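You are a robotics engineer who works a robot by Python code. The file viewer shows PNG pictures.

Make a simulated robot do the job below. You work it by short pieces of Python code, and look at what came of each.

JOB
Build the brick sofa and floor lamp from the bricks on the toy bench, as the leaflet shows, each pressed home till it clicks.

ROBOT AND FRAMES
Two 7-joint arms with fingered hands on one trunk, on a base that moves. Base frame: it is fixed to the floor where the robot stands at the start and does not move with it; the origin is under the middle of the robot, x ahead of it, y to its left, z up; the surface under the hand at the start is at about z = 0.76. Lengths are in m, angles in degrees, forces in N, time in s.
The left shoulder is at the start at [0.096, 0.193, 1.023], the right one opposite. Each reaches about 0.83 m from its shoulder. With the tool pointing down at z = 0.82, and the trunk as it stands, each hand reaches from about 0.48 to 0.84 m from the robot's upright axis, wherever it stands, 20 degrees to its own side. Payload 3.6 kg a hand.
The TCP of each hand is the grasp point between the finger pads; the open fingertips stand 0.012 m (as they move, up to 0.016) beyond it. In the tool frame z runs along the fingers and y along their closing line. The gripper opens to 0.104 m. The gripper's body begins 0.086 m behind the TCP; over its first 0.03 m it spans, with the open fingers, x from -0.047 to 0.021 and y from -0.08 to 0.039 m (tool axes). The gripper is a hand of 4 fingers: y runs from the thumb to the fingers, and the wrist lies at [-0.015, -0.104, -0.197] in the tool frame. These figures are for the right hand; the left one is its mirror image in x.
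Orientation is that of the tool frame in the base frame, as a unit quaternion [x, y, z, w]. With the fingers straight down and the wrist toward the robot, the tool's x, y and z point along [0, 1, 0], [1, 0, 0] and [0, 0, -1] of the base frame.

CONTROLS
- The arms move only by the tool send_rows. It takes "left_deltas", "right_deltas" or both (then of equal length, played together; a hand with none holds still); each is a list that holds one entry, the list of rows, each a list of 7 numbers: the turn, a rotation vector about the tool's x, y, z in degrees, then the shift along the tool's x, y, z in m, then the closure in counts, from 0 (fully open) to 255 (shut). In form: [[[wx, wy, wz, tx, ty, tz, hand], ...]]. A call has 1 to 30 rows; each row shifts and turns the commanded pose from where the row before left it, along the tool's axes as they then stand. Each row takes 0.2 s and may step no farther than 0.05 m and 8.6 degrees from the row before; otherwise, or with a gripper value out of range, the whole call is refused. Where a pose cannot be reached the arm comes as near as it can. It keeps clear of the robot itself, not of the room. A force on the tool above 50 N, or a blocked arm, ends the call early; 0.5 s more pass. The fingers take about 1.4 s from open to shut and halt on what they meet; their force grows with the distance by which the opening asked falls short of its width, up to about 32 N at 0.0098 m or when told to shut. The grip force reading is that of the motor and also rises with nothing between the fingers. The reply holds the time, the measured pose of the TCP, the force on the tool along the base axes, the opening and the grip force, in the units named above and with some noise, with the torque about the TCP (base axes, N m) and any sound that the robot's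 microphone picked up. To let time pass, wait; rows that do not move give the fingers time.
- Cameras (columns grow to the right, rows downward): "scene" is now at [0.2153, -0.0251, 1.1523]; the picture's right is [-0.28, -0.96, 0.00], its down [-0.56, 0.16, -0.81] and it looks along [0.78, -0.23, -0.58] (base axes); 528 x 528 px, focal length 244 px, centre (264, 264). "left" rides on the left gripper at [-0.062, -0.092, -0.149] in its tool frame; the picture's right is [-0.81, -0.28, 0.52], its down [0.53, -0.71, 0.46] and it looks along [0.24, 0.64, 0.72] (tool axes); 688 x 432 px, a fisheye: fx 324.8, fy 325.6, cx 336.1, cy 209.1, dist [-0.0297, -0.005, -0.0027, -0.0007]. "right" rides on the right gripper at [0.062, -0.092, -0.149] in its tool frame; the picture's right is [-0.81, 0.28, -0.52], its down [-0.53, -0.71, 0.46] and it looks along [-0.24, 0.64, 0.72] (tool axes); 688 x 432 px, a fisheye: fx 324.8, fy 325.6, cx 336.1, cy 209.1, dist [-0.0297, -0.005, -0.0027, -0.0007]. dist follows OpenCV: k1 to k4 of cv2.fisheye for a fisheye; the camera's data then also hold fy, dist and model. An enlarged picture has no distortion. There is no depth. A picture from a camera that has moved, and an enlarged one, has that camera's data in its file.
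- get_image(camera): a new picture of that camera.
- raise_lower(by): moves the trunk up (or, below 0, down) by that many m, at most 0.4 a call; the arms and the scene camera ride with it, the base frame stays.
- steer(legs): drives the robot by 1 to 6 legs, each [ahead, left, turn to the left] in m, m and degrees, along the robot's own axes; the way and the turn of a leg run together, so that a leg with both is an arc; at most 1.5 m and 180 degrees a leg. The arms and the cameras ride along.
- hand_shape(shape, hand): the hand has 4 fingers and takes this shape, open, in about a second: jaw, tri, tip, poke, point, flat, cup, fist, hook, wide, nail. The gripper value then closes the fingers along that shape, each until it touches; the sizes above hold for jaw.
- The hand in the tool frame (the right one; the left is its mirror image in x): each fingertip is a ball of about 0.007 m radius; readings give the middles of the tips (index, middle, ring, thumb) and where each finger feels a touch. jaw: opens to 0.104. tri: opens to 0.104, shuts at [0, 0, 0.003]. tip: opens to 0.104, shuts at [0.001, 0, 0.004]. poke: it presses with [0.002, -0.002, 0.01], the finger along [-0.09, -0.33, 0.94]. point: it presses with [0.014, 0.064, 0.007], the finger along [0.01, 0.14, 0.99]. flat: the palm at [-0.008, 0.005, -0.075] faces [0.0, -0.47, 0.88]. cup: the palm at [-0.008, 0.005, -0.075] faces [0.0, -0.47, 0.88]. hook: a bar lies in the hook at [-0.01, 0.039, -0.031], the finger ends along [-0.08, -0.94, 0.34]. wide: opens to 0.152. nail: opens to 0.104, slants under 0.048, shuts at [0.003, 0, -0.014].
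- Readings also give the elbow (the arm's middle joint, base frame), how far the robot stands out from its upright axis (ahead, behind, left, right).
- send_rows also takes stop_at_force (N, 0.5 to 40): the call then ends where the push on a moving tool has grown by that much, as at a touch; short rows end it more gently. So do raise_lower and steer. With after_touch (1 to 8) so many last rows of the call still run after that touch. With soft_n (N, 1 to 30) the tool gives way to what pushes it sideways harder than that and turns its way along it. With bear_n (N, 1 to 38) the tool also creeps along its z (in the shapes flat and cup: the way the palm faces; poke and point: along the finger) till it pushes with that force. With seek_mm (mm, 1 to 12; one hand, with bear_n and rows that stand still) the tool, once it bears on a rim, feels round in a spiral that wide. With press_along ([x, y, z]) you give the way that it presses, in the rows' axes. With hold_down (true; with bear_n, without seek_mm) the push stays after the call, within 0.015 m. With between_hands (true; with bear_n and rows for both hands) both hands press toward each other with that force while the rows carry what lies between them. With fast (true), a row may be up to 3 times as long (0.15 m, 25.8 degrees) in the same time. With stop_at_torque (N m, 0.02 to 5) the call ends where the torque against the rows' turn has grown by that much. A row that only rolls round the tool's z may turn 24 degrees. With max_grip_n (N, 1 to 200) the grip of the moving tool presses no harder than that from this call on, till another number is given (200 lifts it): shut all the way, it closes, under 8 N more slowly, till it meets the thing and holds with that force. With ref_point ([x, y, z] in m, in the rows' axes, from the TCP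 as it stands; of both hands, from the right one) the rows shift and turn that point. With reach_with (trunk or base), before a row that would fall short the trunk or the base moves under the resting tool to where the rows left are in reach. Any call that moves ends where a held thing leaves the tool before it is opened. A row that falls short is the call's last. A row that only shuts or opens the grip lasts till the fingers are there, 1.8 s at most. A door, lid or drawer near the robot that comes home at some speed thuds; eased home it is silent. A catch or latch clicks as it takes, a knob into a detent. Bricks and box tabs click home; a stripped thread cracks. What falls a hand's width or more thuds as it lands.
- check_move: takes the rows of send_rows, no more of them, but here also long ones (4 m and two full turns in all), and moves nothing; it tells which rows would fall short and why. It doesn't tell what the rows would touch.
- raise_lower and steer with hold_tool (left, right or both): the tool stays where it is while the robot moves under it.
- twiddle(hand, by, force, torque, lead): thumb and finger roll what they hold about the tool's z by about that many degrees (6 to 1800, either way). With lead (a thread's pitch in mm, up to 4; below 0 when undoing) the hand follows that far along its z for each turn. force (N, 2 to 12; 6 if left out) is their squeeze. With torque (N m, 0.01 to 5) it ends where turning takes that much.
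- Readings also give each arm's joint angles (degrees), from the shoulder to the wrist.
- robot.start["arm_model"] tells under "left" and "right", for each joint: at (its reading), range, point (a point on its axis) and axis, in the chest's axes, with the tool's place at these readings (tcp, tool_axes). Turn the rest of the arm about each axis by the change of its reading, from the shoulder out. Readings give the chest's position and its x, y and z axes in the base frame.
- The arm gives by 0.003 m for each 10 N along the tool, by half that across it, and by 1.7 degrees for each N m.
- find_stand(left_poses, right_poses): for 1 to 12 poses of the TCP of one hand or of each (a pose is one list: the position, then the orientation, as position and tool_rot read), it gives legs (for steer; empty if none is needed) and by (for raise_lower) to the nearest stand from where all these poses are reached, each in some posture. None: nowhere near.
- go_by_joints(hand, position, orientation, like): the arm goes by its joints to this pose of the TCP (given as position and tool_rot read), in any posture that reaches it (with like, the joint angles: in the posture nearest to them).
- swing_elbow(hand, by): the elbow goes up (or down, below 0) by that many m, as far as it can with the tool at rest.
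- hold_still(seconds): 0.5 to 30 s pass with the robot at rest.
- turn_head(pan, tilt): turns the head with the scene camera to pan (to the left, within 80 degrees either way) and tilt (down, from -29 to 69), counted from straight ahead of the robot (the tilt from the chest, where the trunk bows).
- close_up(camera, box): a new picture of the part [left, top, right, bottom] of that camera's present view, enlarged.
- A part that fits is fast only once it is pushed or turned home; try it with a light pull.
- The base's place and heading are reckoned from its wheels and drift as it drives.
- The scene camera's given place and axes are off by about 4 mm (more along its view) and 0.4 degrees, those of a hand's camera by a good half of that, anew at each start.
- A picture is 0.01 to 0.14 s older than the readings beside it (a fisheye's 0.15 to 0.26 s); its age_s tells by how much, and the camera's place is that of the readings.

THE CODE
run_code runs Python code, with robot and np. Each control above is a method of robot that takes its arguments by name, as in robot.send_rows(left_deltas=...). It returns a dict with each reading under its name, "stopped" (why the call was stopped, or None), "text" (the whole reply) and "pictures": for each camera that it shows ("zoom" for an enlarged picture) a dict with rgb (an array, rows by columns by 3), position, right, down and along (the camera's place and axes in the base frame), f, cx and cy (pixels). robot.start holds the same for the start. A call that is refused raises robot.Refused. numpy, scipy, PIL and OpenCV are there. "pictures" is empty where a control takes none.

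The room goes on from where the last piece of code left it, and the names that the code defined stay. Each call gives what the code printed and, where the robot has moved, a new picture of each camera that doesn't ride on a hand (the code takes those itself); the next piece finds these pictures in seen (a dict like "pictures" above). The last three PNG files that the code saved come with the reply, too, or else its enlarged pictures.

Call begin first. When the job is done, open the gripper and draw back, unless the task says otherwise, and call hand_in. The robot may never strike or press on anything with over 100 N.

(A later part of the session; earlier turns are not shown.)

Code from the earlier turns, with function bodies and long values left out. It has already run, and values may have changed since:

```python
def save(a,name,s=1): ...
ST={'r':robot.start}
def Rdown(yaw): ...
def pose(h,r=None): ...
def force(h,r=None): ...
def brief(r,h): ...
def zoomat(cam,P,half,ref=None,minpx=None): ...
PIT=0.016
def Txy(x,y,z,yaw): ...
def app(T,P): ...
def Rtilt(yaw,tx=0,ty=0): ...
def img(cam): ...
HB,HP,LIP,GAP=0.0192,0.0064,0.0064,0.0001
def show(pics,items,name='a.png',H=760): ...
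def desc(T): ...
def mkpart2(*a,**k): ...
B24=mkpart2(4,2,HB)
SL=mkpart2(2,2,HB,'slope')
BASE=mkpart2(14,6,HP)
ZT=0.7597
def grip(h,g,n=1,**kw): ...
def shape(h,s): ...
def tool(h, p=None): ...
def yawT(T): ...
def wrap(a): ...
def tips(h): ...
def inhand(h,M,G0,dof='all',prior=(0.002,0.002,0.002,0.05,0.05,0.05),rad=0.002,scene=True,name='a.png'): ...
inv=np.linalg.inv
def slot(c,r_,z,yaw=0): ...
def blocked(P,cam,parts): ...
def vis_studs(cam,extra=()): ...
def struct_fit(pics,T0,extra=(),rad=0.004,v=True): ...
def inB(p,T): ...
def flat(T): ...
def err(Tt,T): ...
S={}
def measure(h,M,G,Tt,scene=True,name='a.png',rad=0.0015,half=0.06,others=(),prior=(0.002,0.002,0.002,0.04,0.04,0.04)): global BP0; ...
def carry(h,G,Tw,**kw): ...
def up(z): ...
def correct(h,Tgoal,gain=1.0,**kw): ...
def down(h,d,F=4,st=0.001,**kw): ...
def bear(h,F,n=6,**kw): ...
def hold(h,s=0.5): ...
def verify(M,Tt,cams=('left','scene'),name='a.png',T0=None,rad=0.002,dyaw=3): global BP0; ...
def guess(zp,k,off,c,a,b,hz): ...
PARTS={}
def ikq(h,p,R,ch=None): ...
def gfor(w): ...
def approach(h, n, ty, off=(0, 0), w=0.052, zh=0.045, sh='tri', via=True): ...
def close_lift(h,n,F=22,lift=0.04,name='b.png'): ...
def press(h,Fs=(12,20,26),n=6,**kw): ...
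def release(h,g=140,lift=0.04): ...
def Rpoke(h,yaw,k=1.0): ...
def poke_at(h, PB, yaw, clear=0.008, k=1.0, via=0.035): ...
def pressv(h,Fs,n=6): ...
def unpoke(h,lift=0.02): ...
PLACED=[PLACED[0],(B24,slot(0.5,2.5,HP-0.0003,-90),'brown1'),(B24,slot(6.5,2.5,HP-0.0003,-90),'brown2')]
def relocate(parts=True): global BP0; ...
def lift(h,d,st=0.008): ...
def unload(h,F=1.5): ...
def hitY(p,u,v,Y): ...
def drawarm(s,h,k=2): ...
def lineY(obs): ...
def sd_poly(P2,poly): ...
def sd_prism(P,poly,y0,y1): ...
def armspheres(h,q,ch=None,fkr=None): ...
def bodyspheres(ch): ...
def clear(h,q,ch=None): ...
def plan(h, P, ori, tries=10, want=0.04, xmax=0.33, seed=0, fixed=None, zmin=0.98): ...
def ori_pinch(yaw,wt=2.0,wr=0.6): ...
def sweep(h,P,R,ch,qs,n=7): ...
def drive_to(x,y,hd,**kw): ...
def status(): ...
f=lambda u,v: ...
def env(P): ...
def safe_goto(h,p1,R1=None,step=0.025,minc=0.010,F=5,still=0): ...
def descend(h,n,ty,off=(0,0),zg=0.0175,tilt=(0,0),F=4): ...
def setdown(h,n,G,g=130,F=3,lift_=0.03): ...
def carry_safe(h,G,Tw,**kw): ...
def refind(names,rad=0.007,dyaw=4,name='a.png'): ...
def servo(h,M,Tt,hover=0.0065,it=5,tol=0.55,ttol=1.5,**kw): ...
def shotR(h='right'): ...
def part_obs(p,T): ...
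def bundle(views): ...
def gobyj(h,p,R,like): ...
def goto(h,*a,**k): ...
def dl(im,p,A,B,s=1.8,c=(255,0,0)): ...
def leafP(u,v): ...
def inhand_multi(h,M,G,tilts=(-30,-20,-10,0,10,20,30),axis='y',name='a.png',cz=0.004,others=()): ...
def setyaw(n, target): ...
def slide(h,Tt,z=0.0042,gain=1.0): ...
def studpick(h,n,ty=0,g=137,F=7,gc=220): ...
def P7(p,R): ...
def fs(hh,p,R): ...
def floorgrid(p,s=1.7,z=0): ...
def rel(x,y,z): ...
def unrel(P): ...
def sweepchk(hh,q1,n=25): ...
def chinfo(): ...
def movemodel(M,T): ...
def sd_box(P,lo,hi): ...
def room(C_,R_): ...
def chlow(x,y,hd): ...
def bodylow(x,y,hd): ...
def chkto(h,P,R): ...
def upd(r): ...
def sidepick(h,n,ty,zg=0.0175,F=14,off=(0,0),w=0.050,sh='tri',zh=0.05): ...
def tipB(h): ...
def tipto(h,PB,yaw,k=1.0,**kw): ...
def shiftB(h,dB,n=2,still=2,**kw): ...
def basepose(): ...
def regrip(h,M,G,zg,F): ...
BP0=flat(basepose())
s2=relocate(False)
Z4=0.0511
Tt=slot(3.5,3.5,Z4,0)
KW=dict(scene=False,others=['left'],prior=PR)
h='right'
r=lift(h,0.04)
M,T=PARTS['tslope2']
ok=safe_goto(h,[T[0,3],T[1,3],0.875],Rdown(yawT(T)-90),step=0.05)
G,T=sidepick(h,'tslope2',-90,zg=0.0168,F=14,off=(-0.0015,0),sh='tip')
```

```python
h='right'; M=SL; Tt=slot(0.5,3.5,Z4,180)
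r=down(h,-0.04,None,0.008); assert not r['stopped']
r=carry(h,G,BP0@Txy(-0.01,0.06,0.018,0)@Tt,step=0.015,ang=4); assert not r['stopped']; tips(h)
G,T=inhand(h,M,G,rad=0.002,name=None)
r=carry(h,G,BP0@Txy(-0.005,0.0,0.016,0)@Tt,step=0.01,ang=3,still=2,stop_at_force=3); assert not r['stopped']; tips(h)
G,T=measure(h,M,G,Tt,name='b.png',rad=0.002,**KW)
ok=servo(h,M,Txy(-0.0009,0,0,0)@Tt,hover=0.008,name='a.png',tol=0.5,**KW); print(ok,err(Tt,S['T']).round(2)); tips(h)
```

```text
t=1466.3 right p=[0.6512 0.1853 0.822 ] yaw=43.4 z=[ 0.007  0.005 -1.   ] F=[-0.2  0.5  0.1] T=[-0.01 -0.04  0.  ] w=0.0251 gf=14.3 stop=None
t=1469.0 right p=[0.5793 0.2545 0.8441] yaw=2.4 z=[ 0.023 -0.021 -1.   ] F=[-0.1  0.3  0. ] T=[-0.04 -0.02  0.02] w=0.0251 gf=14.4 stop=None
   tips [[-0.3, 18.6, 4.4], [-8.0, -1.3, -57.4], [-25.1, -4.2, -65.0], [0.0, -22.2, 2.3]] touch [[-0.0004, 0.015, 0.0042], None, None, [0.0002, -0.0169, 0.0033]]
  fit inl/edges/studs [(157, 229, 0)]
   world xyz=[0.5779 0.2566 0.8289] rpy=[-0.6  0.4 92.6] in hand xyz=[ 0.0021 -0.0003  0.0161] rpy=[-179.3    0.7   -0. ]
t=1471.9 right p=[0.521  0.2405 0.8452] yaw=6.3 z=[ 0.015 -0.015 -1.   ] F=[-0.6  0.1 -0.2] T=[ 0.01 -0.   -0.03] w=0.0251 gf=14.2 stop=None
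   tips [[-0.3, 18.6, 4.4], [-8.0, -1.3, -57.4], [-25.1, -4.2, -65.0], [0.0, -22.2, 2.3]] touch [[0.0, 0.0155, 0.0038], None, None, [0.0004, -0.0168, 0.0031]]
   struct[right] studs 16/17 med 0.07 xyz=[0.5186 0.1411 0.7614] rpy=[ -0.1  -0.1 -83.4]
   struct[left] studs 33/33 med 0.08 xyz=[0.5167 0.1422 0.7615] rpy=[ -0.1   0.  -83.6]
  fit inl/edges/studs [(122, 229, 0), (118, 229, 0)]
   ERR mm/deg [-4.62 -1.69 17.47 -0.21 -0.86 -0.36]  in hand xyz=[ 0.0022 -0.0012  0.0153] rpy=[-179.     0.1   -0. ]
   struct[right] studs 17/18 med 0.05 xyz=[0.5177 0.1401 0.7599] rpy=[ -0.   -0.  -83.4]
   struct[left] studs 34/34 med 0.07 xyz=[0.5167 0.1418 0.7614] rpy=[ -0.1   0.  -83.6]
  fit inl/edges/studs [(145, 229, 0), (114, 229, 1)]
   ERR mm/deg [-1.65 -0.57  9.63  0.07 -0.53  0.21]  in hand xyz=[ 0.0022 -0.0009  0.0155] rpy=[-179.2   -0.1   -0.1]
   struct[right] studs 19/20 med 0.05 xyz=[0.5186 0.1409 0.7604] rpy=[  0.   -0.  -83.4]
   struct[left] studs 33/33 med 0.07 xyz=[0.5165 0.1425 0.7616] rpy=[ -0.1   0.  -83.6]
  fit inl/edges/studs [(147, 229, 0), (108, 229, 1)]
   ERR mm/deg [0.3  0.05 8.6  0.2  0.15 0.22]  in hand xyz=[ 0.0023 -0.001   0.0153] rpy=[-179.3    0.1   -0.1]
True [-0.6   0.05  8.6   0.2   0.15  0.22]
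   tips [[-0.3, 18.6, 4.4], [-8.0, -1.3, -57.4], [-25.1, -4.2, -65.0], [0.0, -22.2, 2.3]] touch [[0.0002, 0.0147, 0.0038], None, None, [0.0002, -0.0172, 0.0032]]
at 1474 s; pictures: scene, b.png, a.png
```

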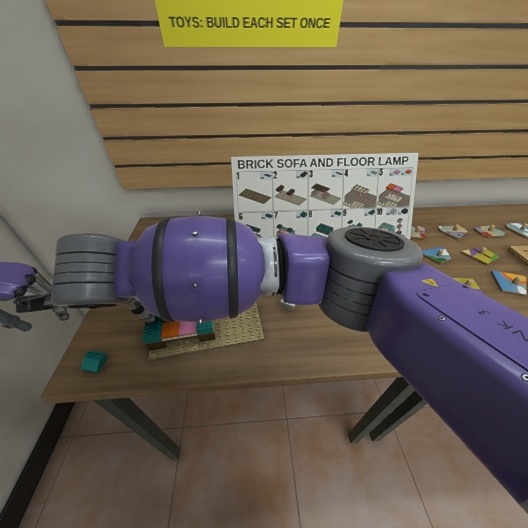

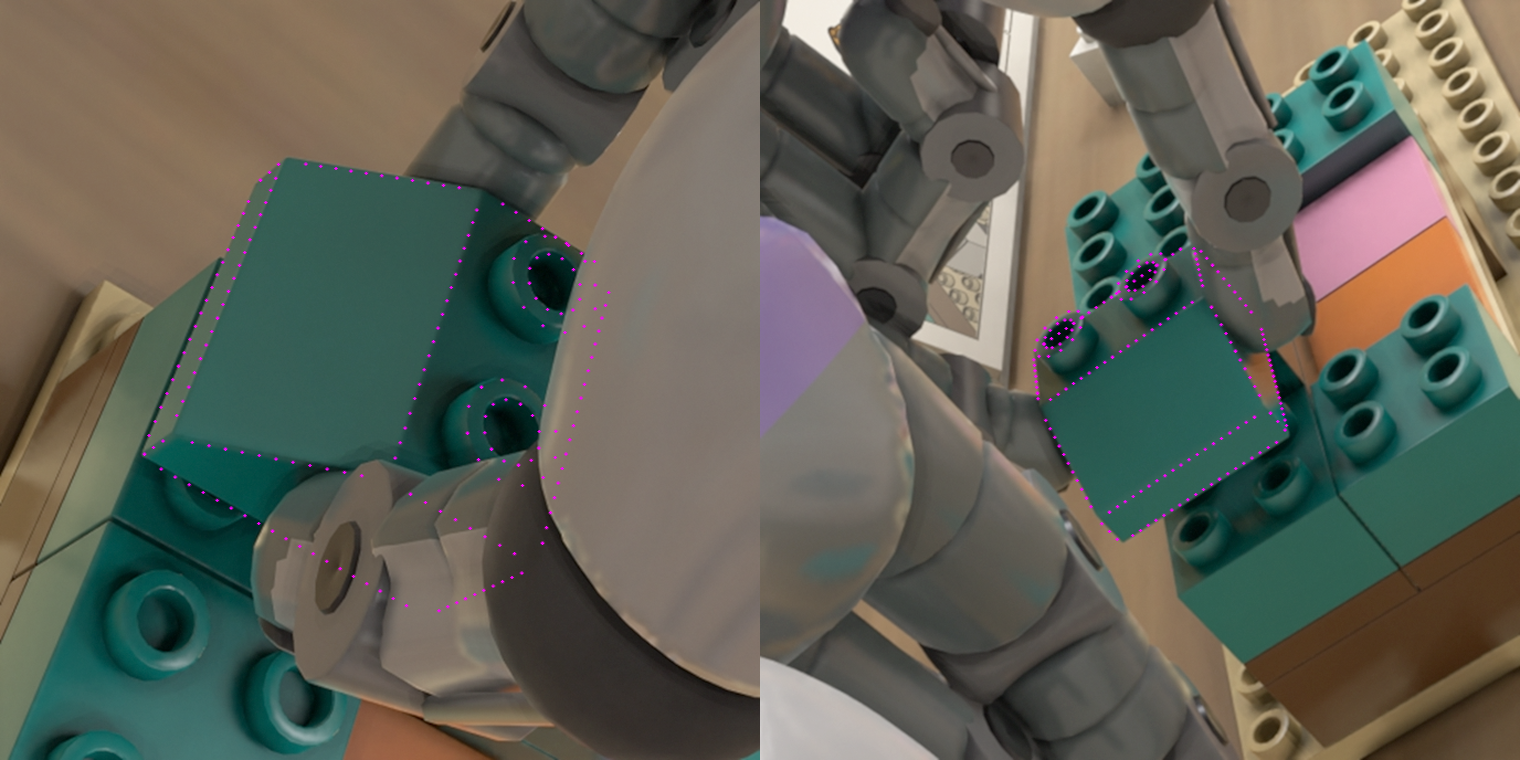

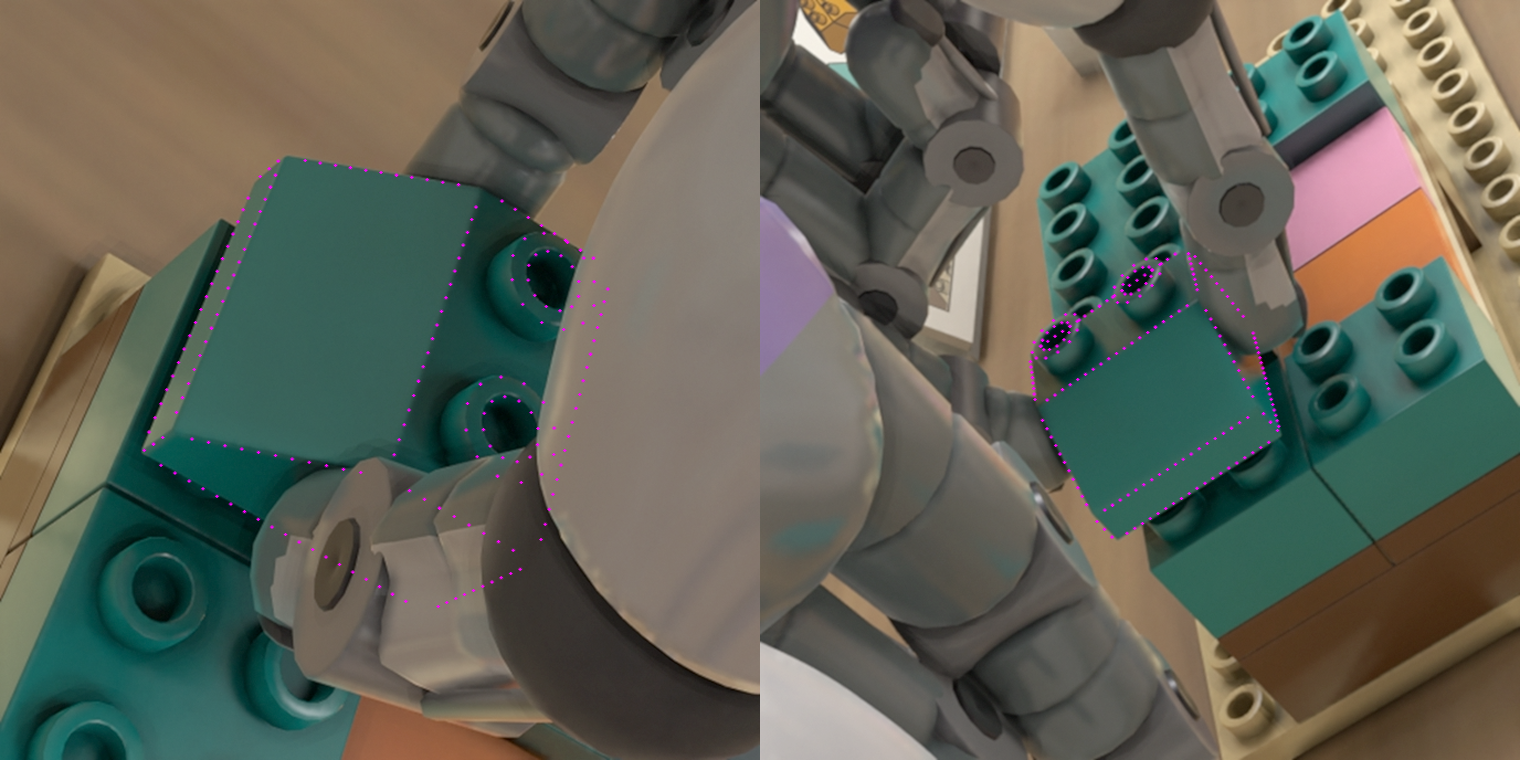

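```python
r=slide(h,Txy(-0.0001,0,0,0)@Tt,0.0065); G,T=measure(h,M,S['G'],Tt,name=None,**KW)
r=down(h,0.007,3,0.0008); tips(h)
G,T=measure(h,M,S['G'],Tt,**KW)
```

```text
struct[right] studs 17/19 med 0.04 xyz=[0.5167 0.1419 0.7592] rpy=[ -0.   -0.  -83.3]
   struct[left] studs 35/35 med 0.05 xyz=[0.5167 0.142  0.7614] rpy=[ -0.1   0.  -83.6]
  fit inl/edges/studs [(151, 229, 0), (105, 229, 0)]
   ERR mm/deg [-0.71 -0.08  6.42 -0.55  0.22  0.02]  in hand xyz=[ 0.0023 -0.001   0.0154] rpy=[-178.5    0.2    0.1]
t=1476.3 right p=[0.5218 0.2362 0.8299] yaw=6.8 z=[ 0.016  0.    -1.   ] F=[-1.  -0.8  1.3] T=[ 0.02  0.01 -0.02] w=0.0252 gf=13.9 stop=stopped in row 7 (right hand): the force on the tool changed by as much as was asked; the commanded pose now lies on the row's line, as far along as the tool got
   > stopped in row 7 (right hand): the force on the tool changed by as much as was asked; the commanded pose now lies on the row's line, as far along as the tool got
   tips [[-0.3, 18.6, 4.4], [-8.0, -1.3, -57.4], [-25.1, -4.2, -65.0], [0.0, -22.2, 2.3]] touch [[0.0, 0.0155, 0.0041], None, None, [0.0007, -0.0172, 0.0032]]
   struct[right] studs 19/21 med 0.05 xyz=[0.5182 0.1419 0.7602] rpy=[  0.    0.1 -83.2]
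   struct[left] studs 38/38 med 0.04 xyz=[0.5168 0.1419 0.7615] rpy=[ -0.   -0.  -83.6]
  fit inl/edges/studs [(153, 229, 0), (115, 229, 1)]
   ERR mm/deg [-0.12 -0.03  3.35 -0.1   0.54 -0.12]  in hand xyz=[ 0.0024 -0.0008  0.0153] rpy=[-179.     0.5    0.2]
at 1476 s; pictures: scene, a.png
```

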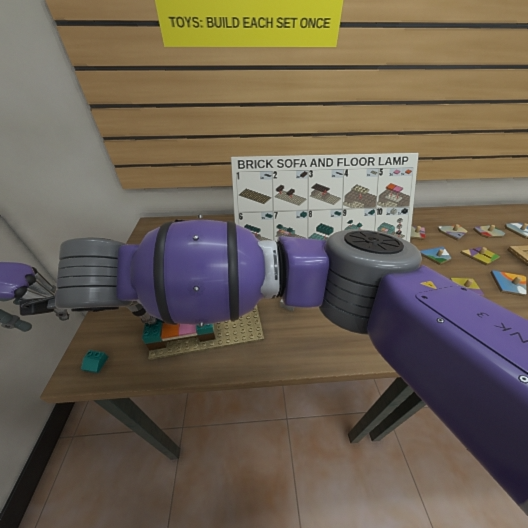

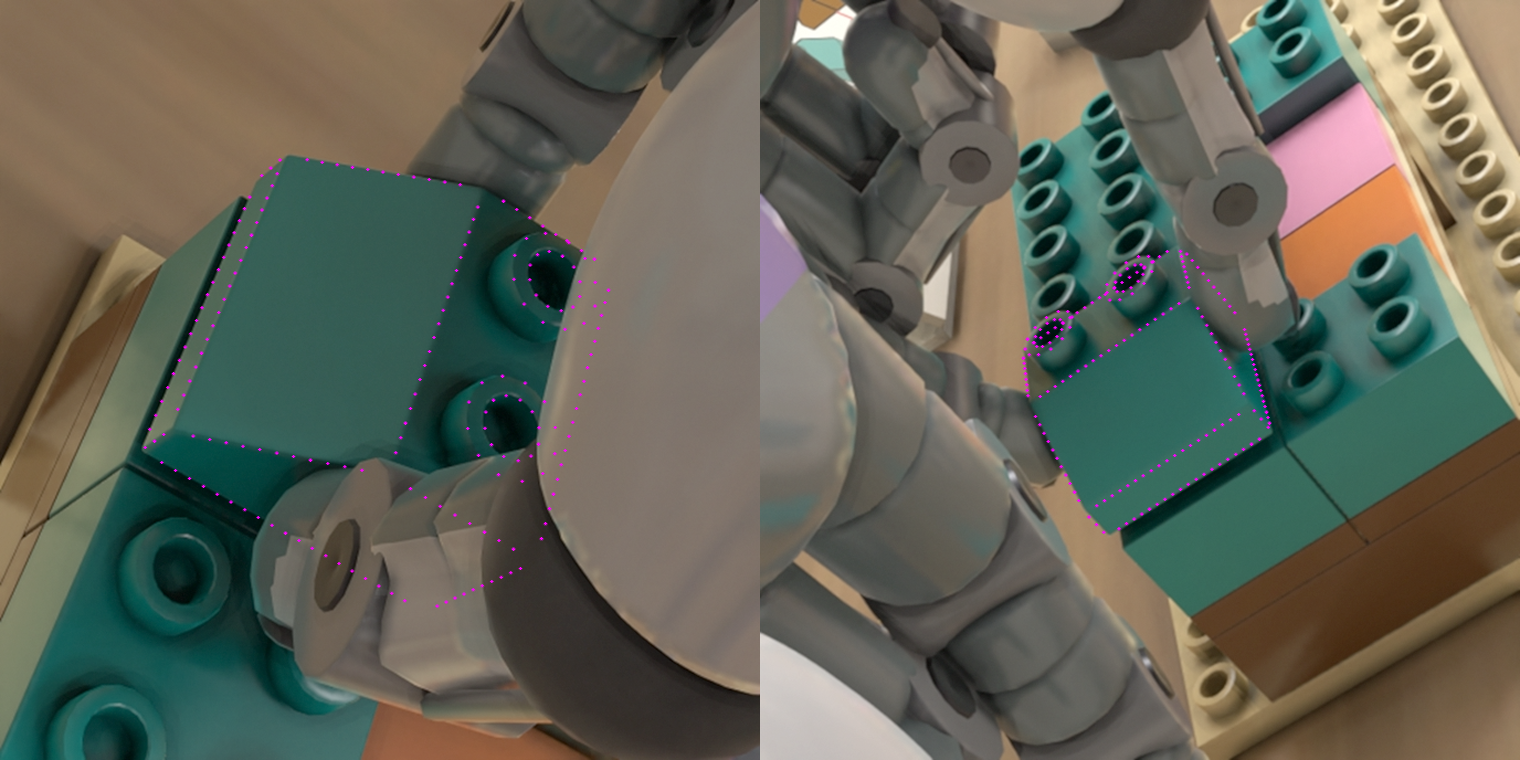

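```python
r=grip(h,255,2,max_grip_n=22); brief(r,h)
ok=pressv(h,(6,11,15)); tips(h); print(ok)
T=verify(M,Tt,cams=('right','left'),T0=Tt@up(0 if ok else 0.0015),rad=0.001,dyaw=1)
```

```text
t=1477.1 right p=[0.522  0.2359 0.8301] yaw=6.6 z=[ 0.01   0.001 -1.   ] F=[0.2 0.2 0.2] T=[ 0.01  0.   -0.09] w=0.0251 gf=21.9 stop=None
t=1478.7 right p=[0.5239 0.2367 0.8303] yaw=6.9 z=[ 0.01   0.006 -1.   ] F=[-1.5  0.2  5.2] T=[0.   0.   0.12] w=0.0242 gf=22.3 stop=None
t=1480.2 right p=[0.5225 0.2387 0.827 ] yaw=7.0 z=[ 0.01   0.006 -1.   ] F=[-0.1 -0.7 10.9] T=[0.03 0.12 0.06] w=0.0235 gf=22.0 stop=None
t=1481.7 right p=[0.5224 0.2392 0.8269] yaw=6.8 z=[ 0.009  0.009 -1.   ] F=[-0.6  0.7 15.6] T=[ 0.03  0.15 -0.02] w=0.024 gf=22.2 stop=None
   tips [[0.4, 18.1, 3.0], [-9.0, -2.1, -58.3], [-25.1, -4.2, -65.0], [3.9, -20.9, 2.5]] touch [[0.0001, 0.0148, 0.0042], None, None, [0.0015, -0.0182, 0.005]]
False
   struct[right] studs 12/13 med 0.03 xyz=[0.5263 0.1457 0.7601] rpy=[  0.1   0.  -88.1]
   struct[left] studs 32/33 med 0.05 xyz=[0.5086 0.1464 0.7608] rpy=[ -0.    0.1 -88.3]
  fit inl/edges/studs [(58, 229, 0), (125, 229, 1)]
   VERIFY [ 0.39  0.02  1.42  0.25  0.88 -0.61]
at 1482 s; pictures: scene, a.png
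```

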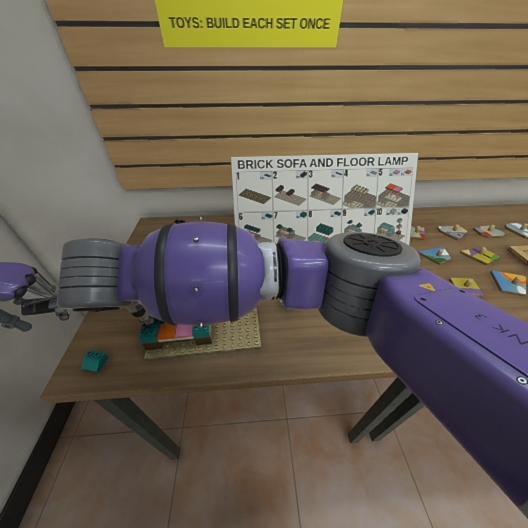

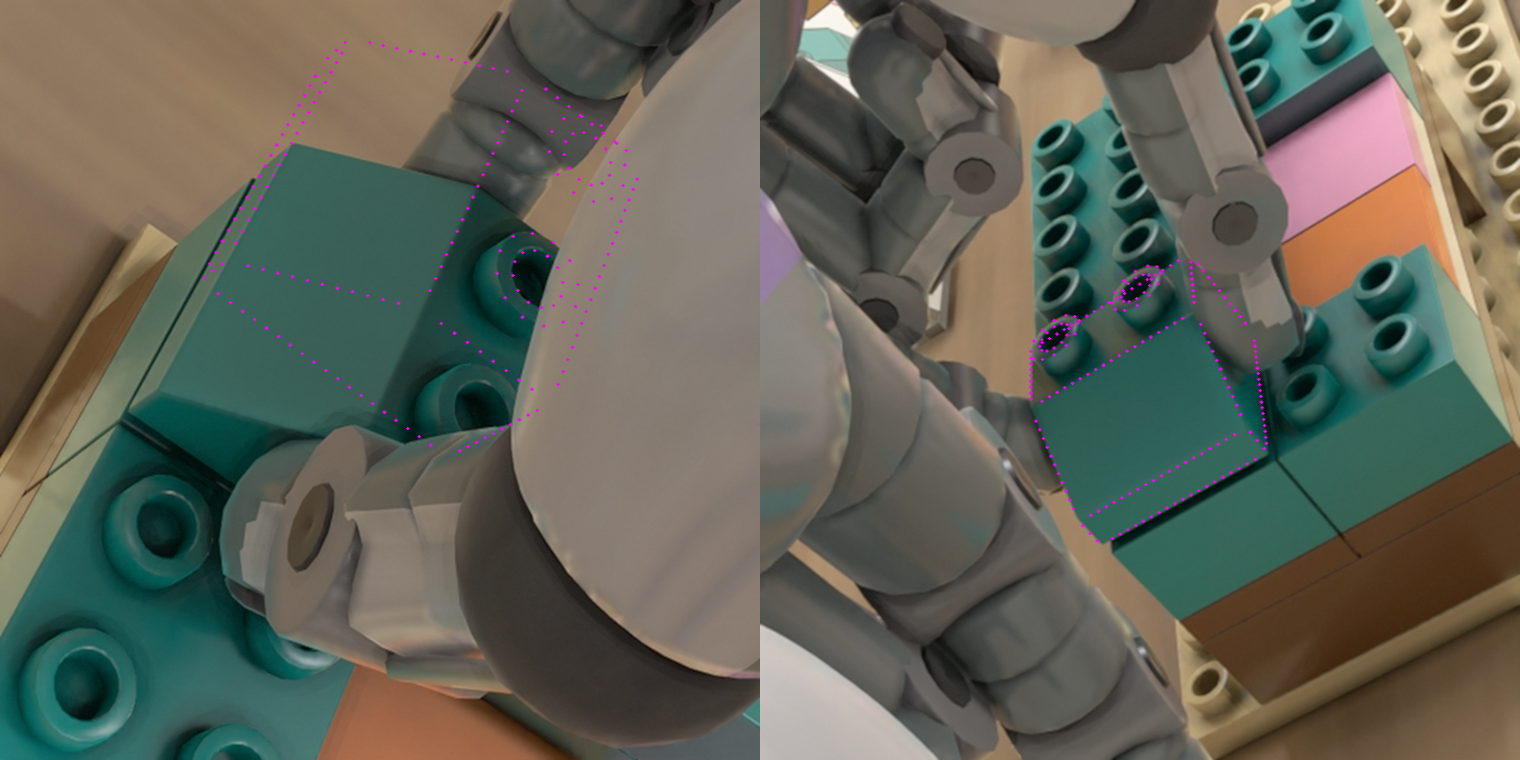

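```python
import inspect
print(status())
```

```text
   left [0.4887 0.4002 0.8602] [77.1, 73.2, -40.3, 86.2, 121.0, -80.9, -75.1] (0.133, 'fing', 'table')
   right [0.5224 0.2392 0.8269] [108.3, -5.9, -86.9, 86.6, 37.6, -89.4, 84.1] (0.095, 'fing', 'table')
   body [0.454  0.4655 0.6307 0.3195] [0.0851 0.0511 1.1003]
None
at 1482 s; pictures: none, as the robot has not moved
```

```python
print(force('right'), ST['r']['right_opening'] if 'right_opening' in ST['r'] else list(ST['r'].keys()))
h='right'
S['allow_loss']=True
unload(h)
r=grip(h,gfor(0.04),3); brief(r,h); tips(h)
S['allow_loss']=False
lift(h,0.045)
print(desc(BP0))
s2=relocate(False)
print(desc(BP0))
show([s2],[(BASE,BP0)]+[(m,BP0@t) for m,t,n in PLACED[1:]]+[(SL,BP0@Tt)],'a.png')
```

```text
[-0.5667  0.7272 15.6   ] ['stopped', 'text', 'clock', 'left_position', 'left_tool_rot', 'left_contact_force', 'left_mean force', 'left_wrist_torque', 'left_grip_width', 'left_grasp_force', 'left_shape', 'left_fingertips', 'left_joint angles', 'left_elbow', 'right_position', 'right_tool_rot', 'right_contact_force', 'right_mean force', 'right_wrist_torque', 'right_grip_width', 'right_grasp_force', 'right_shape', 'right_fingertips', 'right_touch', 'right_joint angles', 'right_elbow', "right joints allow a turn about the tool's z of", 'trunk travel left (down, up)', 'robot x, y, heading', 'stands out', 'chest position', 'chest axes', 'head pan, tilt', 'pictures']
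t=1483.2 right p=[0.5225 0.2365 0.8277] yaw=6.8 z=[ 0.008  0.002 -1.   ] F=[-0.2 -0.5  2.7] T=[ 0.03 -0.02  0.11] w=0.0236 gf=22.4 stop=None
t=1485.0 right p=[0.5225 0.2362 0.8272] yaw=6.7 z=[ 0.008  0.002 -1.   ] F=[ 0.3  0.3 -0.2] T=[-0.03 -0.01  0.02] w=0.0409 gf=0.1 stop=None
   tips [[-0.3, 26.7, 3.8], [-8.7, -4.2, -47.8], [-25.9, -6.8, -56.0], [0.6, -27.7, 2.7]] touch None
t=1486.6 right p=[0.5222 0.2354 0.8721] yaw=6.7 z=[ 0.005  0.002 -1.   ] F=[0.2 0.1 0.1] T=[0.02 0.02 0.02] w=0.0408 gf=0.2 stop=None
xyz=[0.5086 0.1464 0.7597] rpy=[  0.    0.  -88.3]
   !! too few studs 2
Traceback (most recent call last):
  File "code207", line 9, in <module>
    s2=relocate(False)
  File "code49", line 10, in relocate
    T=flat(T); D=T@inv(BP0); print('   shift',desc(inv(BP0)@T)); BP0=T
  File "code29", line 41, in flat
    def flat(T): return Txy(T[0,3],T[1,3],ZT,yawT(T))
                            ~^^^^^
TypeError: 'NoneType' object is not subscriptable
at 1487 s; pictures: scene, 2526_zoom.png
```

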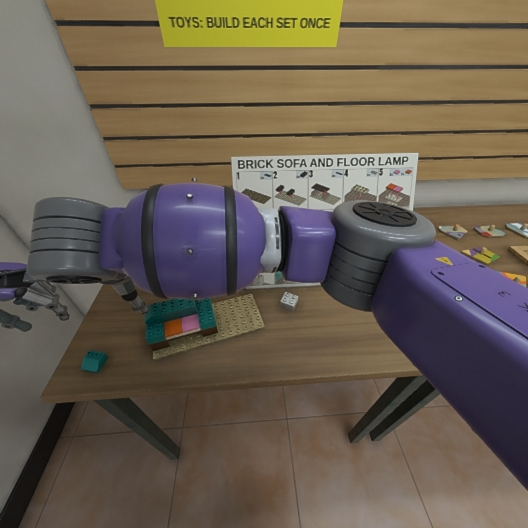

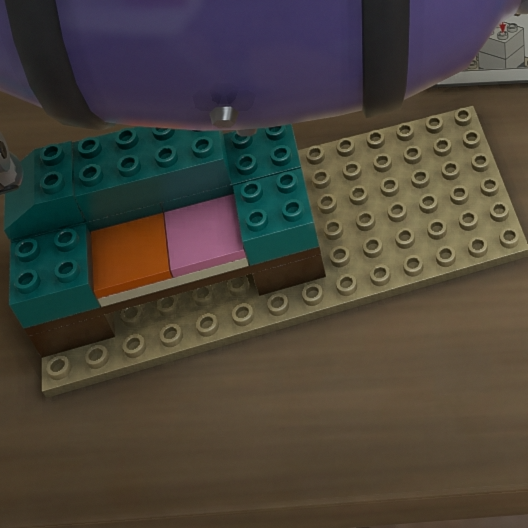

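```python
q=img('scene'); s2=zoomat('scene',app(BP0,[0,0,0.01]),0.135,q)
show([s2],[(BASE,BP0)],'a.png',H=900)
```

```text
at 1487 s; pictures: a.png
```

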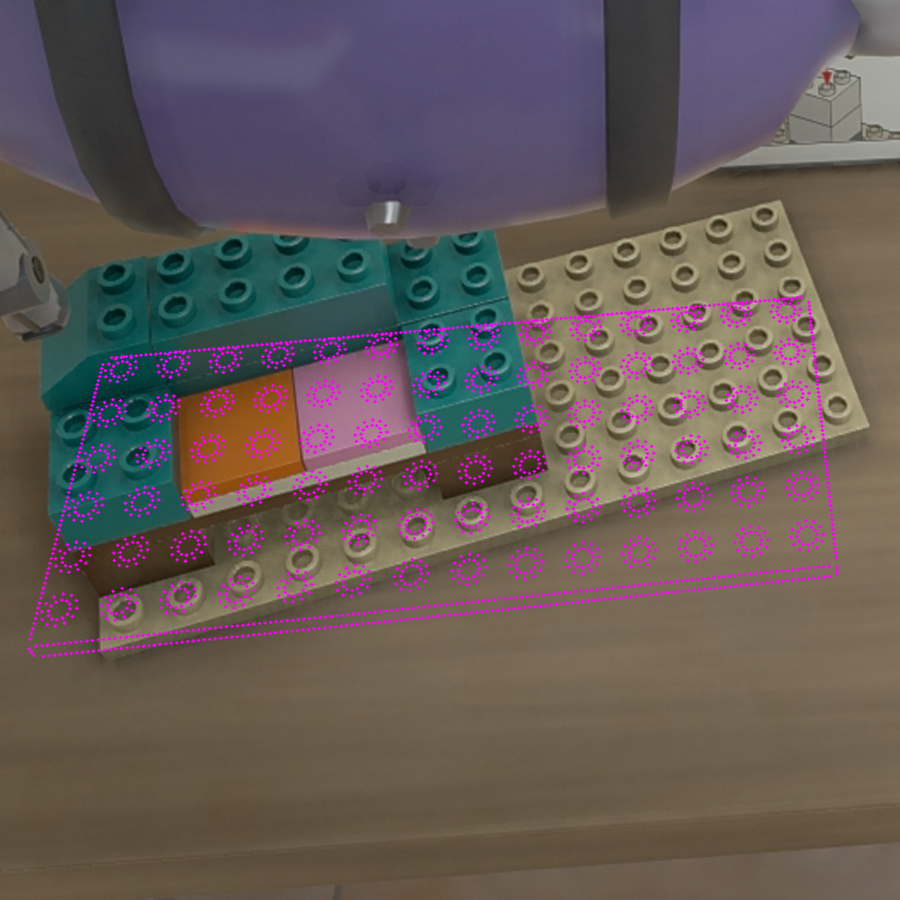

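```python
k=528/900
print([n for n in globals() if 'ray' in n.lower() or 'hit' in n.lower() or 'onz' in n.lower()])
def onplane(p,uv,z):
    d=np.array(p['along'])+(uv[0]-p['cx'])/p['f']*np.array(p['right'])+(uv[1]-p['cy'])/p['f']*np.array(p['down'])
    o=np.array(p['position']); return o+d*(z-o[2])/d[2]
C=[onplane(s2,np.array(u)*k,ZT+HP) for u in [(100,648),(868,424),(781,201)]]
print(np.round(C,4), BASE['nx'], PIT)
cen=(C[0]+C[2])/2; d=C[1]-C[0]; yw=np.degrees(np.arctan2(d[1],d[0])); print(cen,yw,np.linalg.norm(d))
T=Txy(cen[0],cen[1],ZT,yw)
T=struct_fit([s2],T,[(SL,Tt)])
BP0=flat(T)
show([s2],[(BASE,BP0),(SL,BP0@Tt)],'a.png',H=900)
```

```text
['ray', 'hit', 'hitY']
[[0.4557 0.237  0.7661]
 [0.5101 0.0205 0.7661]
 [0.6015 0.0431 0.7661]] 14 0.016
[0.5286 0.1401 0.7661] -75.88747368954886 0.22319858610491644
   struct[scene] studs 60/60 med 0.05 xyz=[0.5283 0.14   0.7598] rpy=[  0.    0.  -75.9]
at 1487 s; pictures: a.png
```

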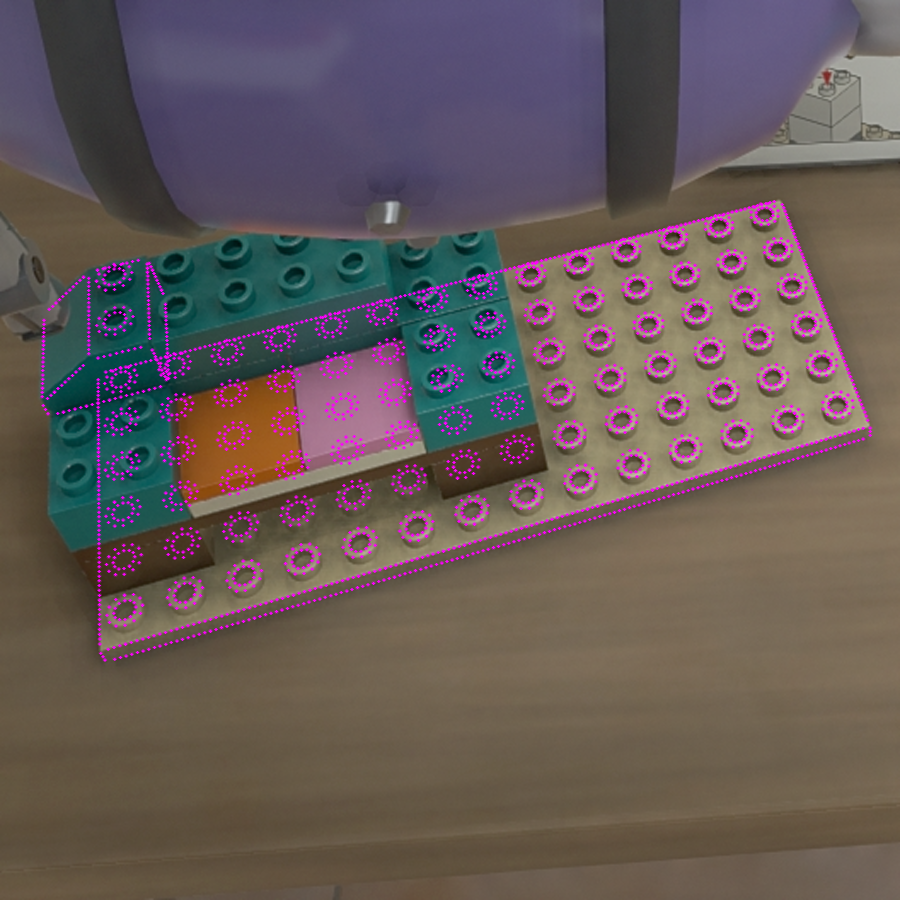

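```python
import linecache,re
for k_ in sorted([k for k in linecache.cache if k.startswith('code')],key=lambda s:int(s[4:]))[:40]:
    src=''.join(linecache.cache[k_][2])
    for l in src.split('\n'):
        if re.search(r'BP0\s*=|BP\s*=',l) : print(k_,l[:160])
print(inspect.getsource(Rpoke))
V=verify(SL,Tt,cams=('left','scene'))
```

```text
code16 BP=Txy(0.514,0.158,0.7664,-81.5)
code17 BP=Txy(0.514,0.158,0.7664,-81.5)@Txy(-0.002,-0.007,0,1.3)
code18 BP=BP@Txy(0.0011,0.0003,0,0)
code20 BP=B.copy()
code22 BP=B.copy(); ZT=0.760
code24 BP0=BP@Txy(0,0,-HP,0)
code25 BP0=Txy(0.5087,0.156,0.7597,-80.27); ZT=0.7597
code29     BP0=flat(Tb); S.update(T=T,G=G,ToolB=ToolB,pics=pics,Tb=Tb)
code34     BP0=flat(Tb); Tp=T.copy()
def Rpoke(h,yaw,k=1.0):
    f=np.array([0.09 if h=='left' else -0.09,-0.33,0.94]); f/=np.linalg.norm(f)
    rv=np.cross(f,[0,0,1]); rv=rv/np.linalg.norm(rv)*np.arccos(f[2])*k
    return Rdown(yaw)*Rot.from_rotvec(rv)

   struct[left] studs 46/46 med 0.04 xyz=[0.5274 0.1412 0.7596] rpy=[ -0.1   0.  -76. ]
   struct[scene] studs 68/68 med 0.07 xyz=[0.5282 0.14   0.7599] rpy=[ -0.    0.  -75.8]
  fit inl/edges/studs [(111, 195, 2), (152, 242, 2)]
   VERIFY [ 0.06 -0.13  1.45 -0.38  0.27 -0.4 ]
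at 1487 s; pictures: a.png
```

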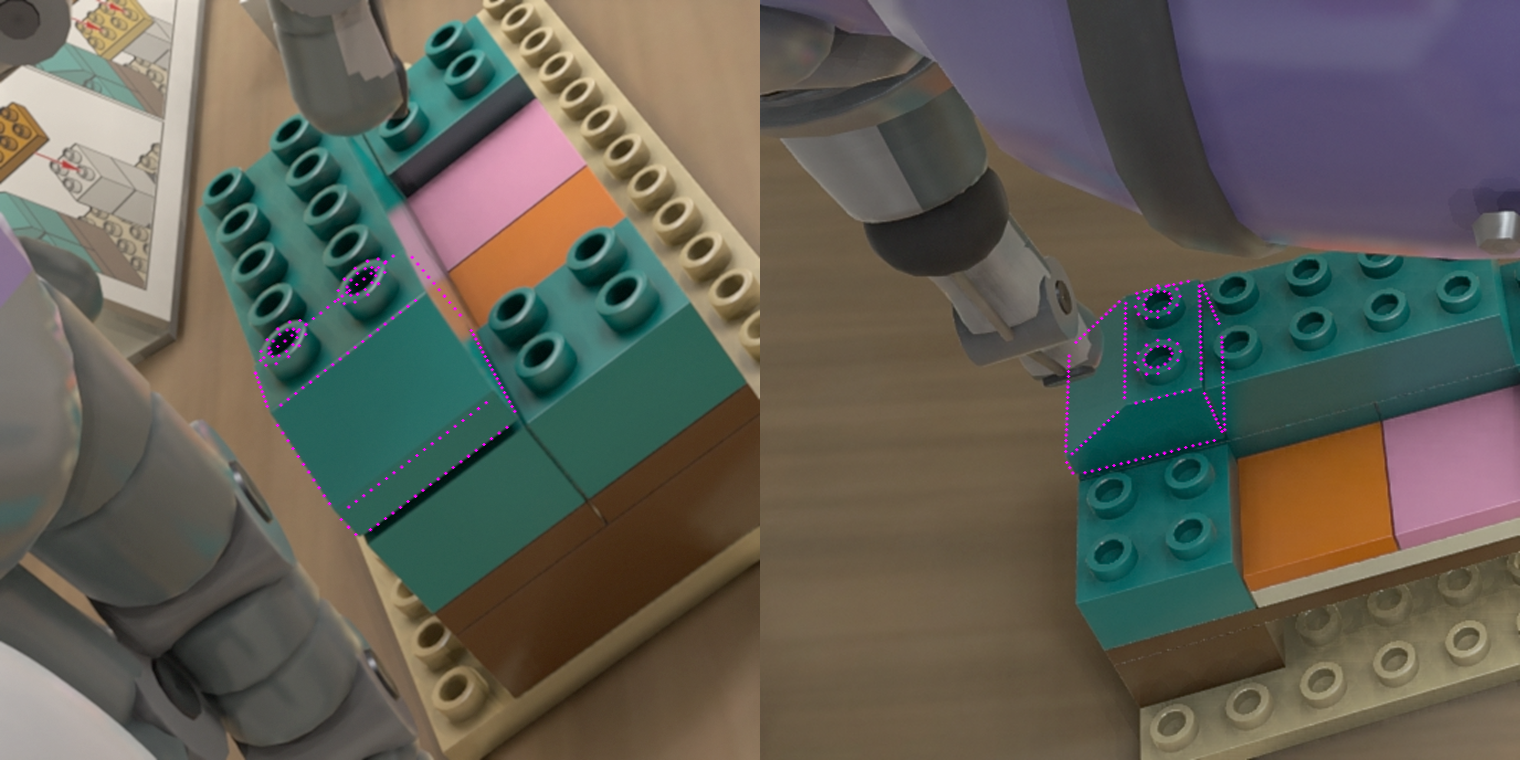

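```python
h='right'
lift(h,0.03)
PB=app(Tt@up(0.00145),[-0.0075,0,HB+0.0034]); print(PB)
r=poke_at(h,PB,14)
p,R=pose(h); tp=p+R.apply(ST['r'][h+'_fingertips'][0]); print('tip in part',(app(inv(BP0@Tt),tp)*1000).round(1))
q=img('left'); z1=zoomat('left',app(BP0@Tt,[0,0,0.02]),0.04,q); q=img('scene'); z2=zoomat('scene',app(BP0@Tt,[0,0,0.02]),0.04,q)
show([z1,z2],[],'a.png')
```

```text
t=1487.8 right p=[0.5232 0.2367 0.9014] yaw=6.7 z=[ 0.008  0.002 -1.   ] F=[-0.7  0.5  0.9] T=[-0.01  0.02  0.  ] w=0.0408 gf=0.0 stop=None
[-0.0885  0.016   0.0751]
   tip err [-2.2 -0.2  8. ]
t=1495.1 right p=[0.5199 0.2278 0.8445] yaw=13.1 z=[ 0.293  0.169 -0.941] F=[0.5 0.7 0. ] T=[0.01 0.03 0.02] w=0.0 gf=0.0 stop=stopped in row 11 (right hand): the force on the tool changed by as much as was asked; the commanded pose now lies on the row's line, as far along as the tool got
   > stopped in row 11 (right hand): the force on the tool changed by as much as was asked; the commanded pose now lies on the row's line, as far along as the tool got
tip in part [-6.7  0.7 31.7]
at 1495 s; pictures: scene, a.png
```

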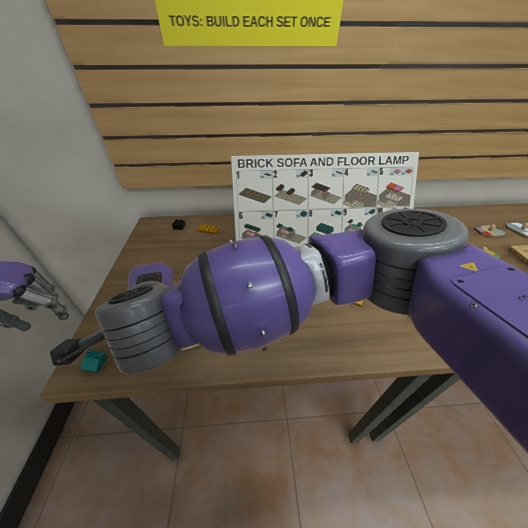

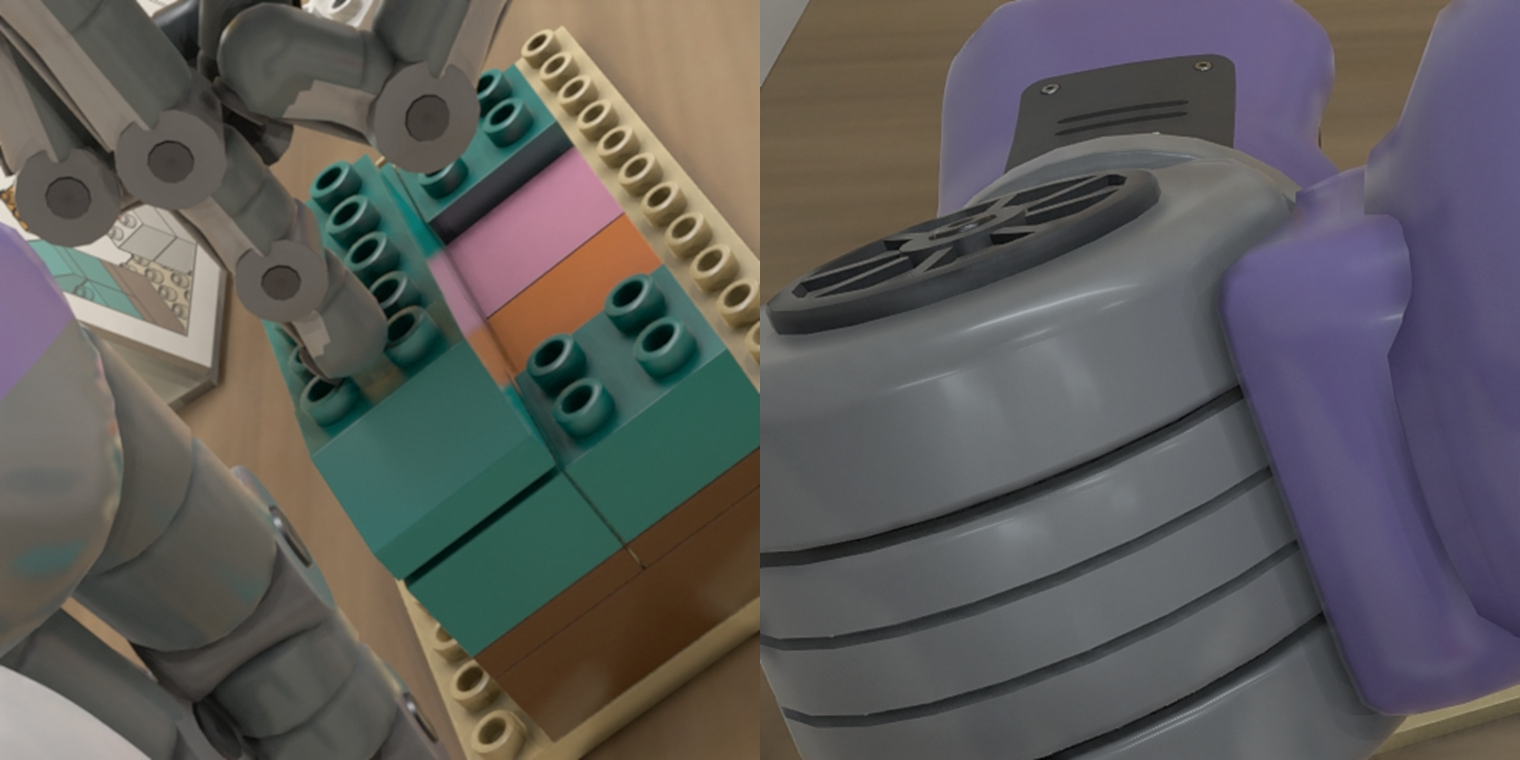

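```python
r=pressv(h,(6,11,15))
p,R=pose(h); tp=p+R.apply(ST['r'][h+'_fingertips'][0]); print('tip in part',(app(inv(BP0@Tt),tp)*1000).round(1))
q=img('left'); z1=zoomat('left',app(BP0@Tt,[0,0,0.02]),0.04,q); z2=zoomat('left',app(BP0,[0,0,0.02]),0.12,q)
Tb=struct_fit([z1,z2],BP0,[(SL,Tt)])
show([z1,z2],[(SL,BP0@Tt)],'a.png')
```

```text
t=1496.4 right p=[0.5193 0.2277 0.8438] yaw=12.9 z=[ 0.296  0.169 -0.94 ] F=[ 0.1 -0.4  5.3] T=[-0.01 -0.04  0.02] w=0.0 gf=0.1 stop=None
t=1498.1 right p=[0.523  0.2282 0.8423] yaw=12.8 z=[ 0.299  0.17  -0.939] F=[2.7 0.8 6.3] T=[0.01 0.03 0.01] w=0.0 gf=0.0 stop=None
t=1499.7 right p=[0.5221 0.229  0.8404] yaw=13.0 z=[ 0.301  0.171 -0.938] F=[ 1.4  1.7 15. ] T=[0.02 0.12 0.03] w=0.0 gf=0.1 stop=None
tip in part [-5.6  5.8 28.1]
   struct[left] studs 28/29 med 0.06 xyz=[0.5248 0.1422 0.7601] rpy=[ -0.1   0.1 -74.6]
at 1500 s; pictures: scene, a.png
```

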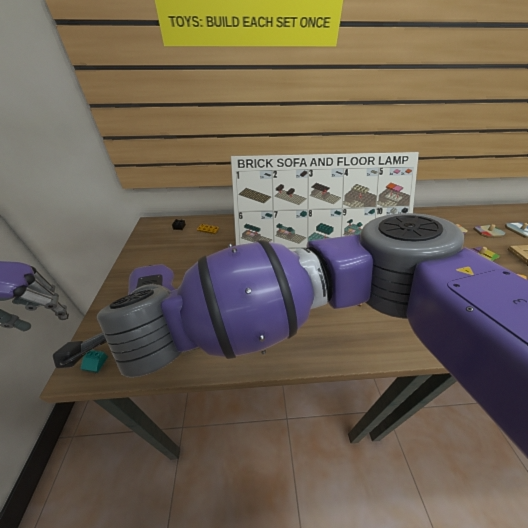

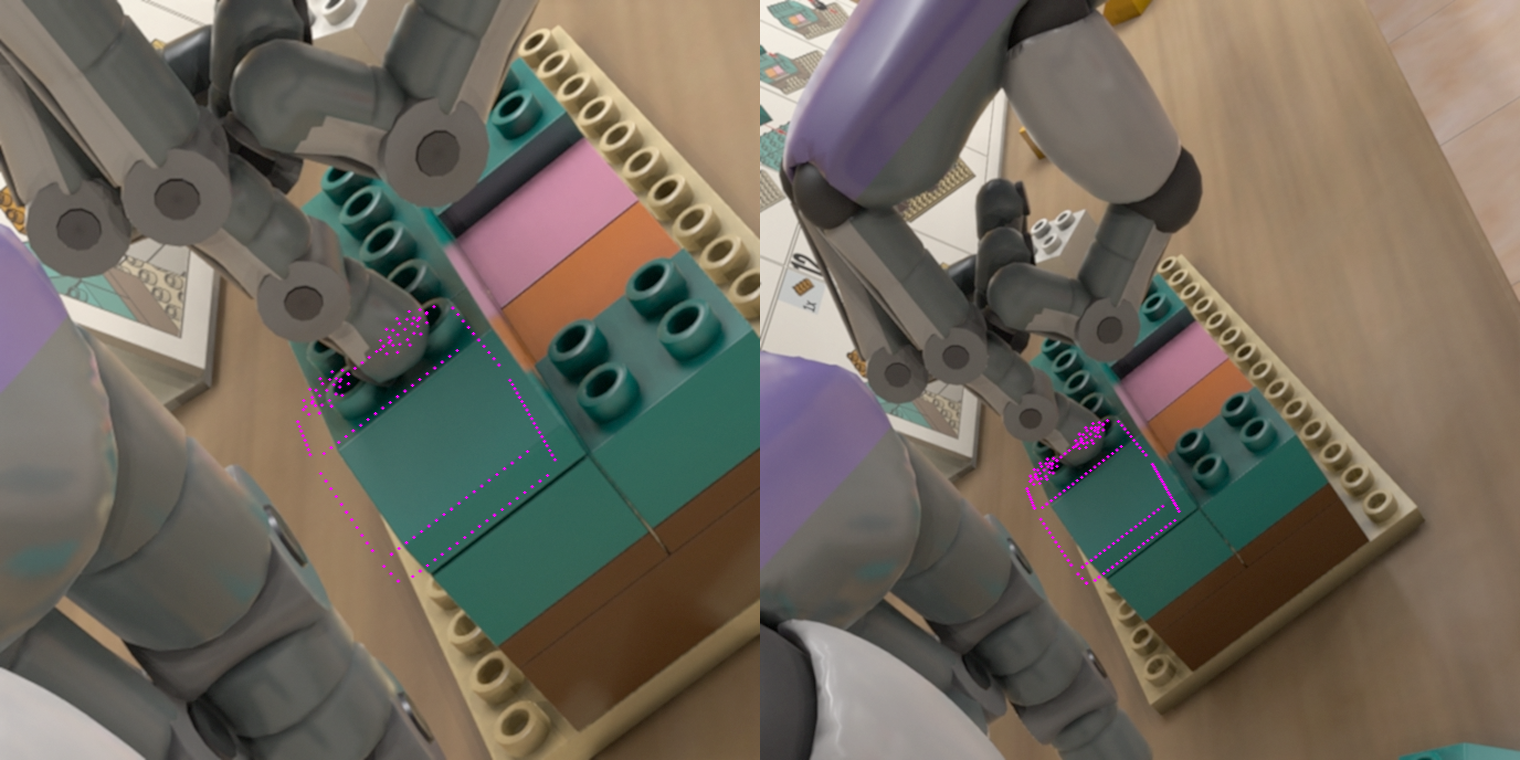

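```python
BP0=flat(Tb)
r=pressv(h,(18,21)); print(r)
q=img('left'); z1=zoomat('left',app(BP0@Tt,[0,0,0.02]),0.04,q); z2=zoomat('left',app(BP0,[0,0,0.02]),0.12,q)
Tb=struct_fit([z1,z2],BP0,[(SL,Tt)])
show([z1,z2],[(SL,Tb@Tt)],'a.png')
```

```text
t=1501.1 right p=[0.5218 0.2291 0.8403] yaw=12.9 z=[ 0.303  0.175 -0.937] F=[ 1.9  3.1 16.7] T=[ 0.04  0.13 -0.01] w=0.0 gf=0.0 stop=None
t=1502.8 right p=[0.5204 0.2293 0.8395] yaw=13.1 z=[ 0.301  0.178 -0.937] F=[ 0.2  2.2 21.1] T=[ 0.05  0.13 -0.04] w=0.0 gf=0.1 stop=None
False
   struct[left] studs 26/26 med 0.06 xyz=[0.5248 0.1421 0.76  ] rpy=[ -0.    0.1 -74.6]
at 1503 s; pictures: scene, a.png
```

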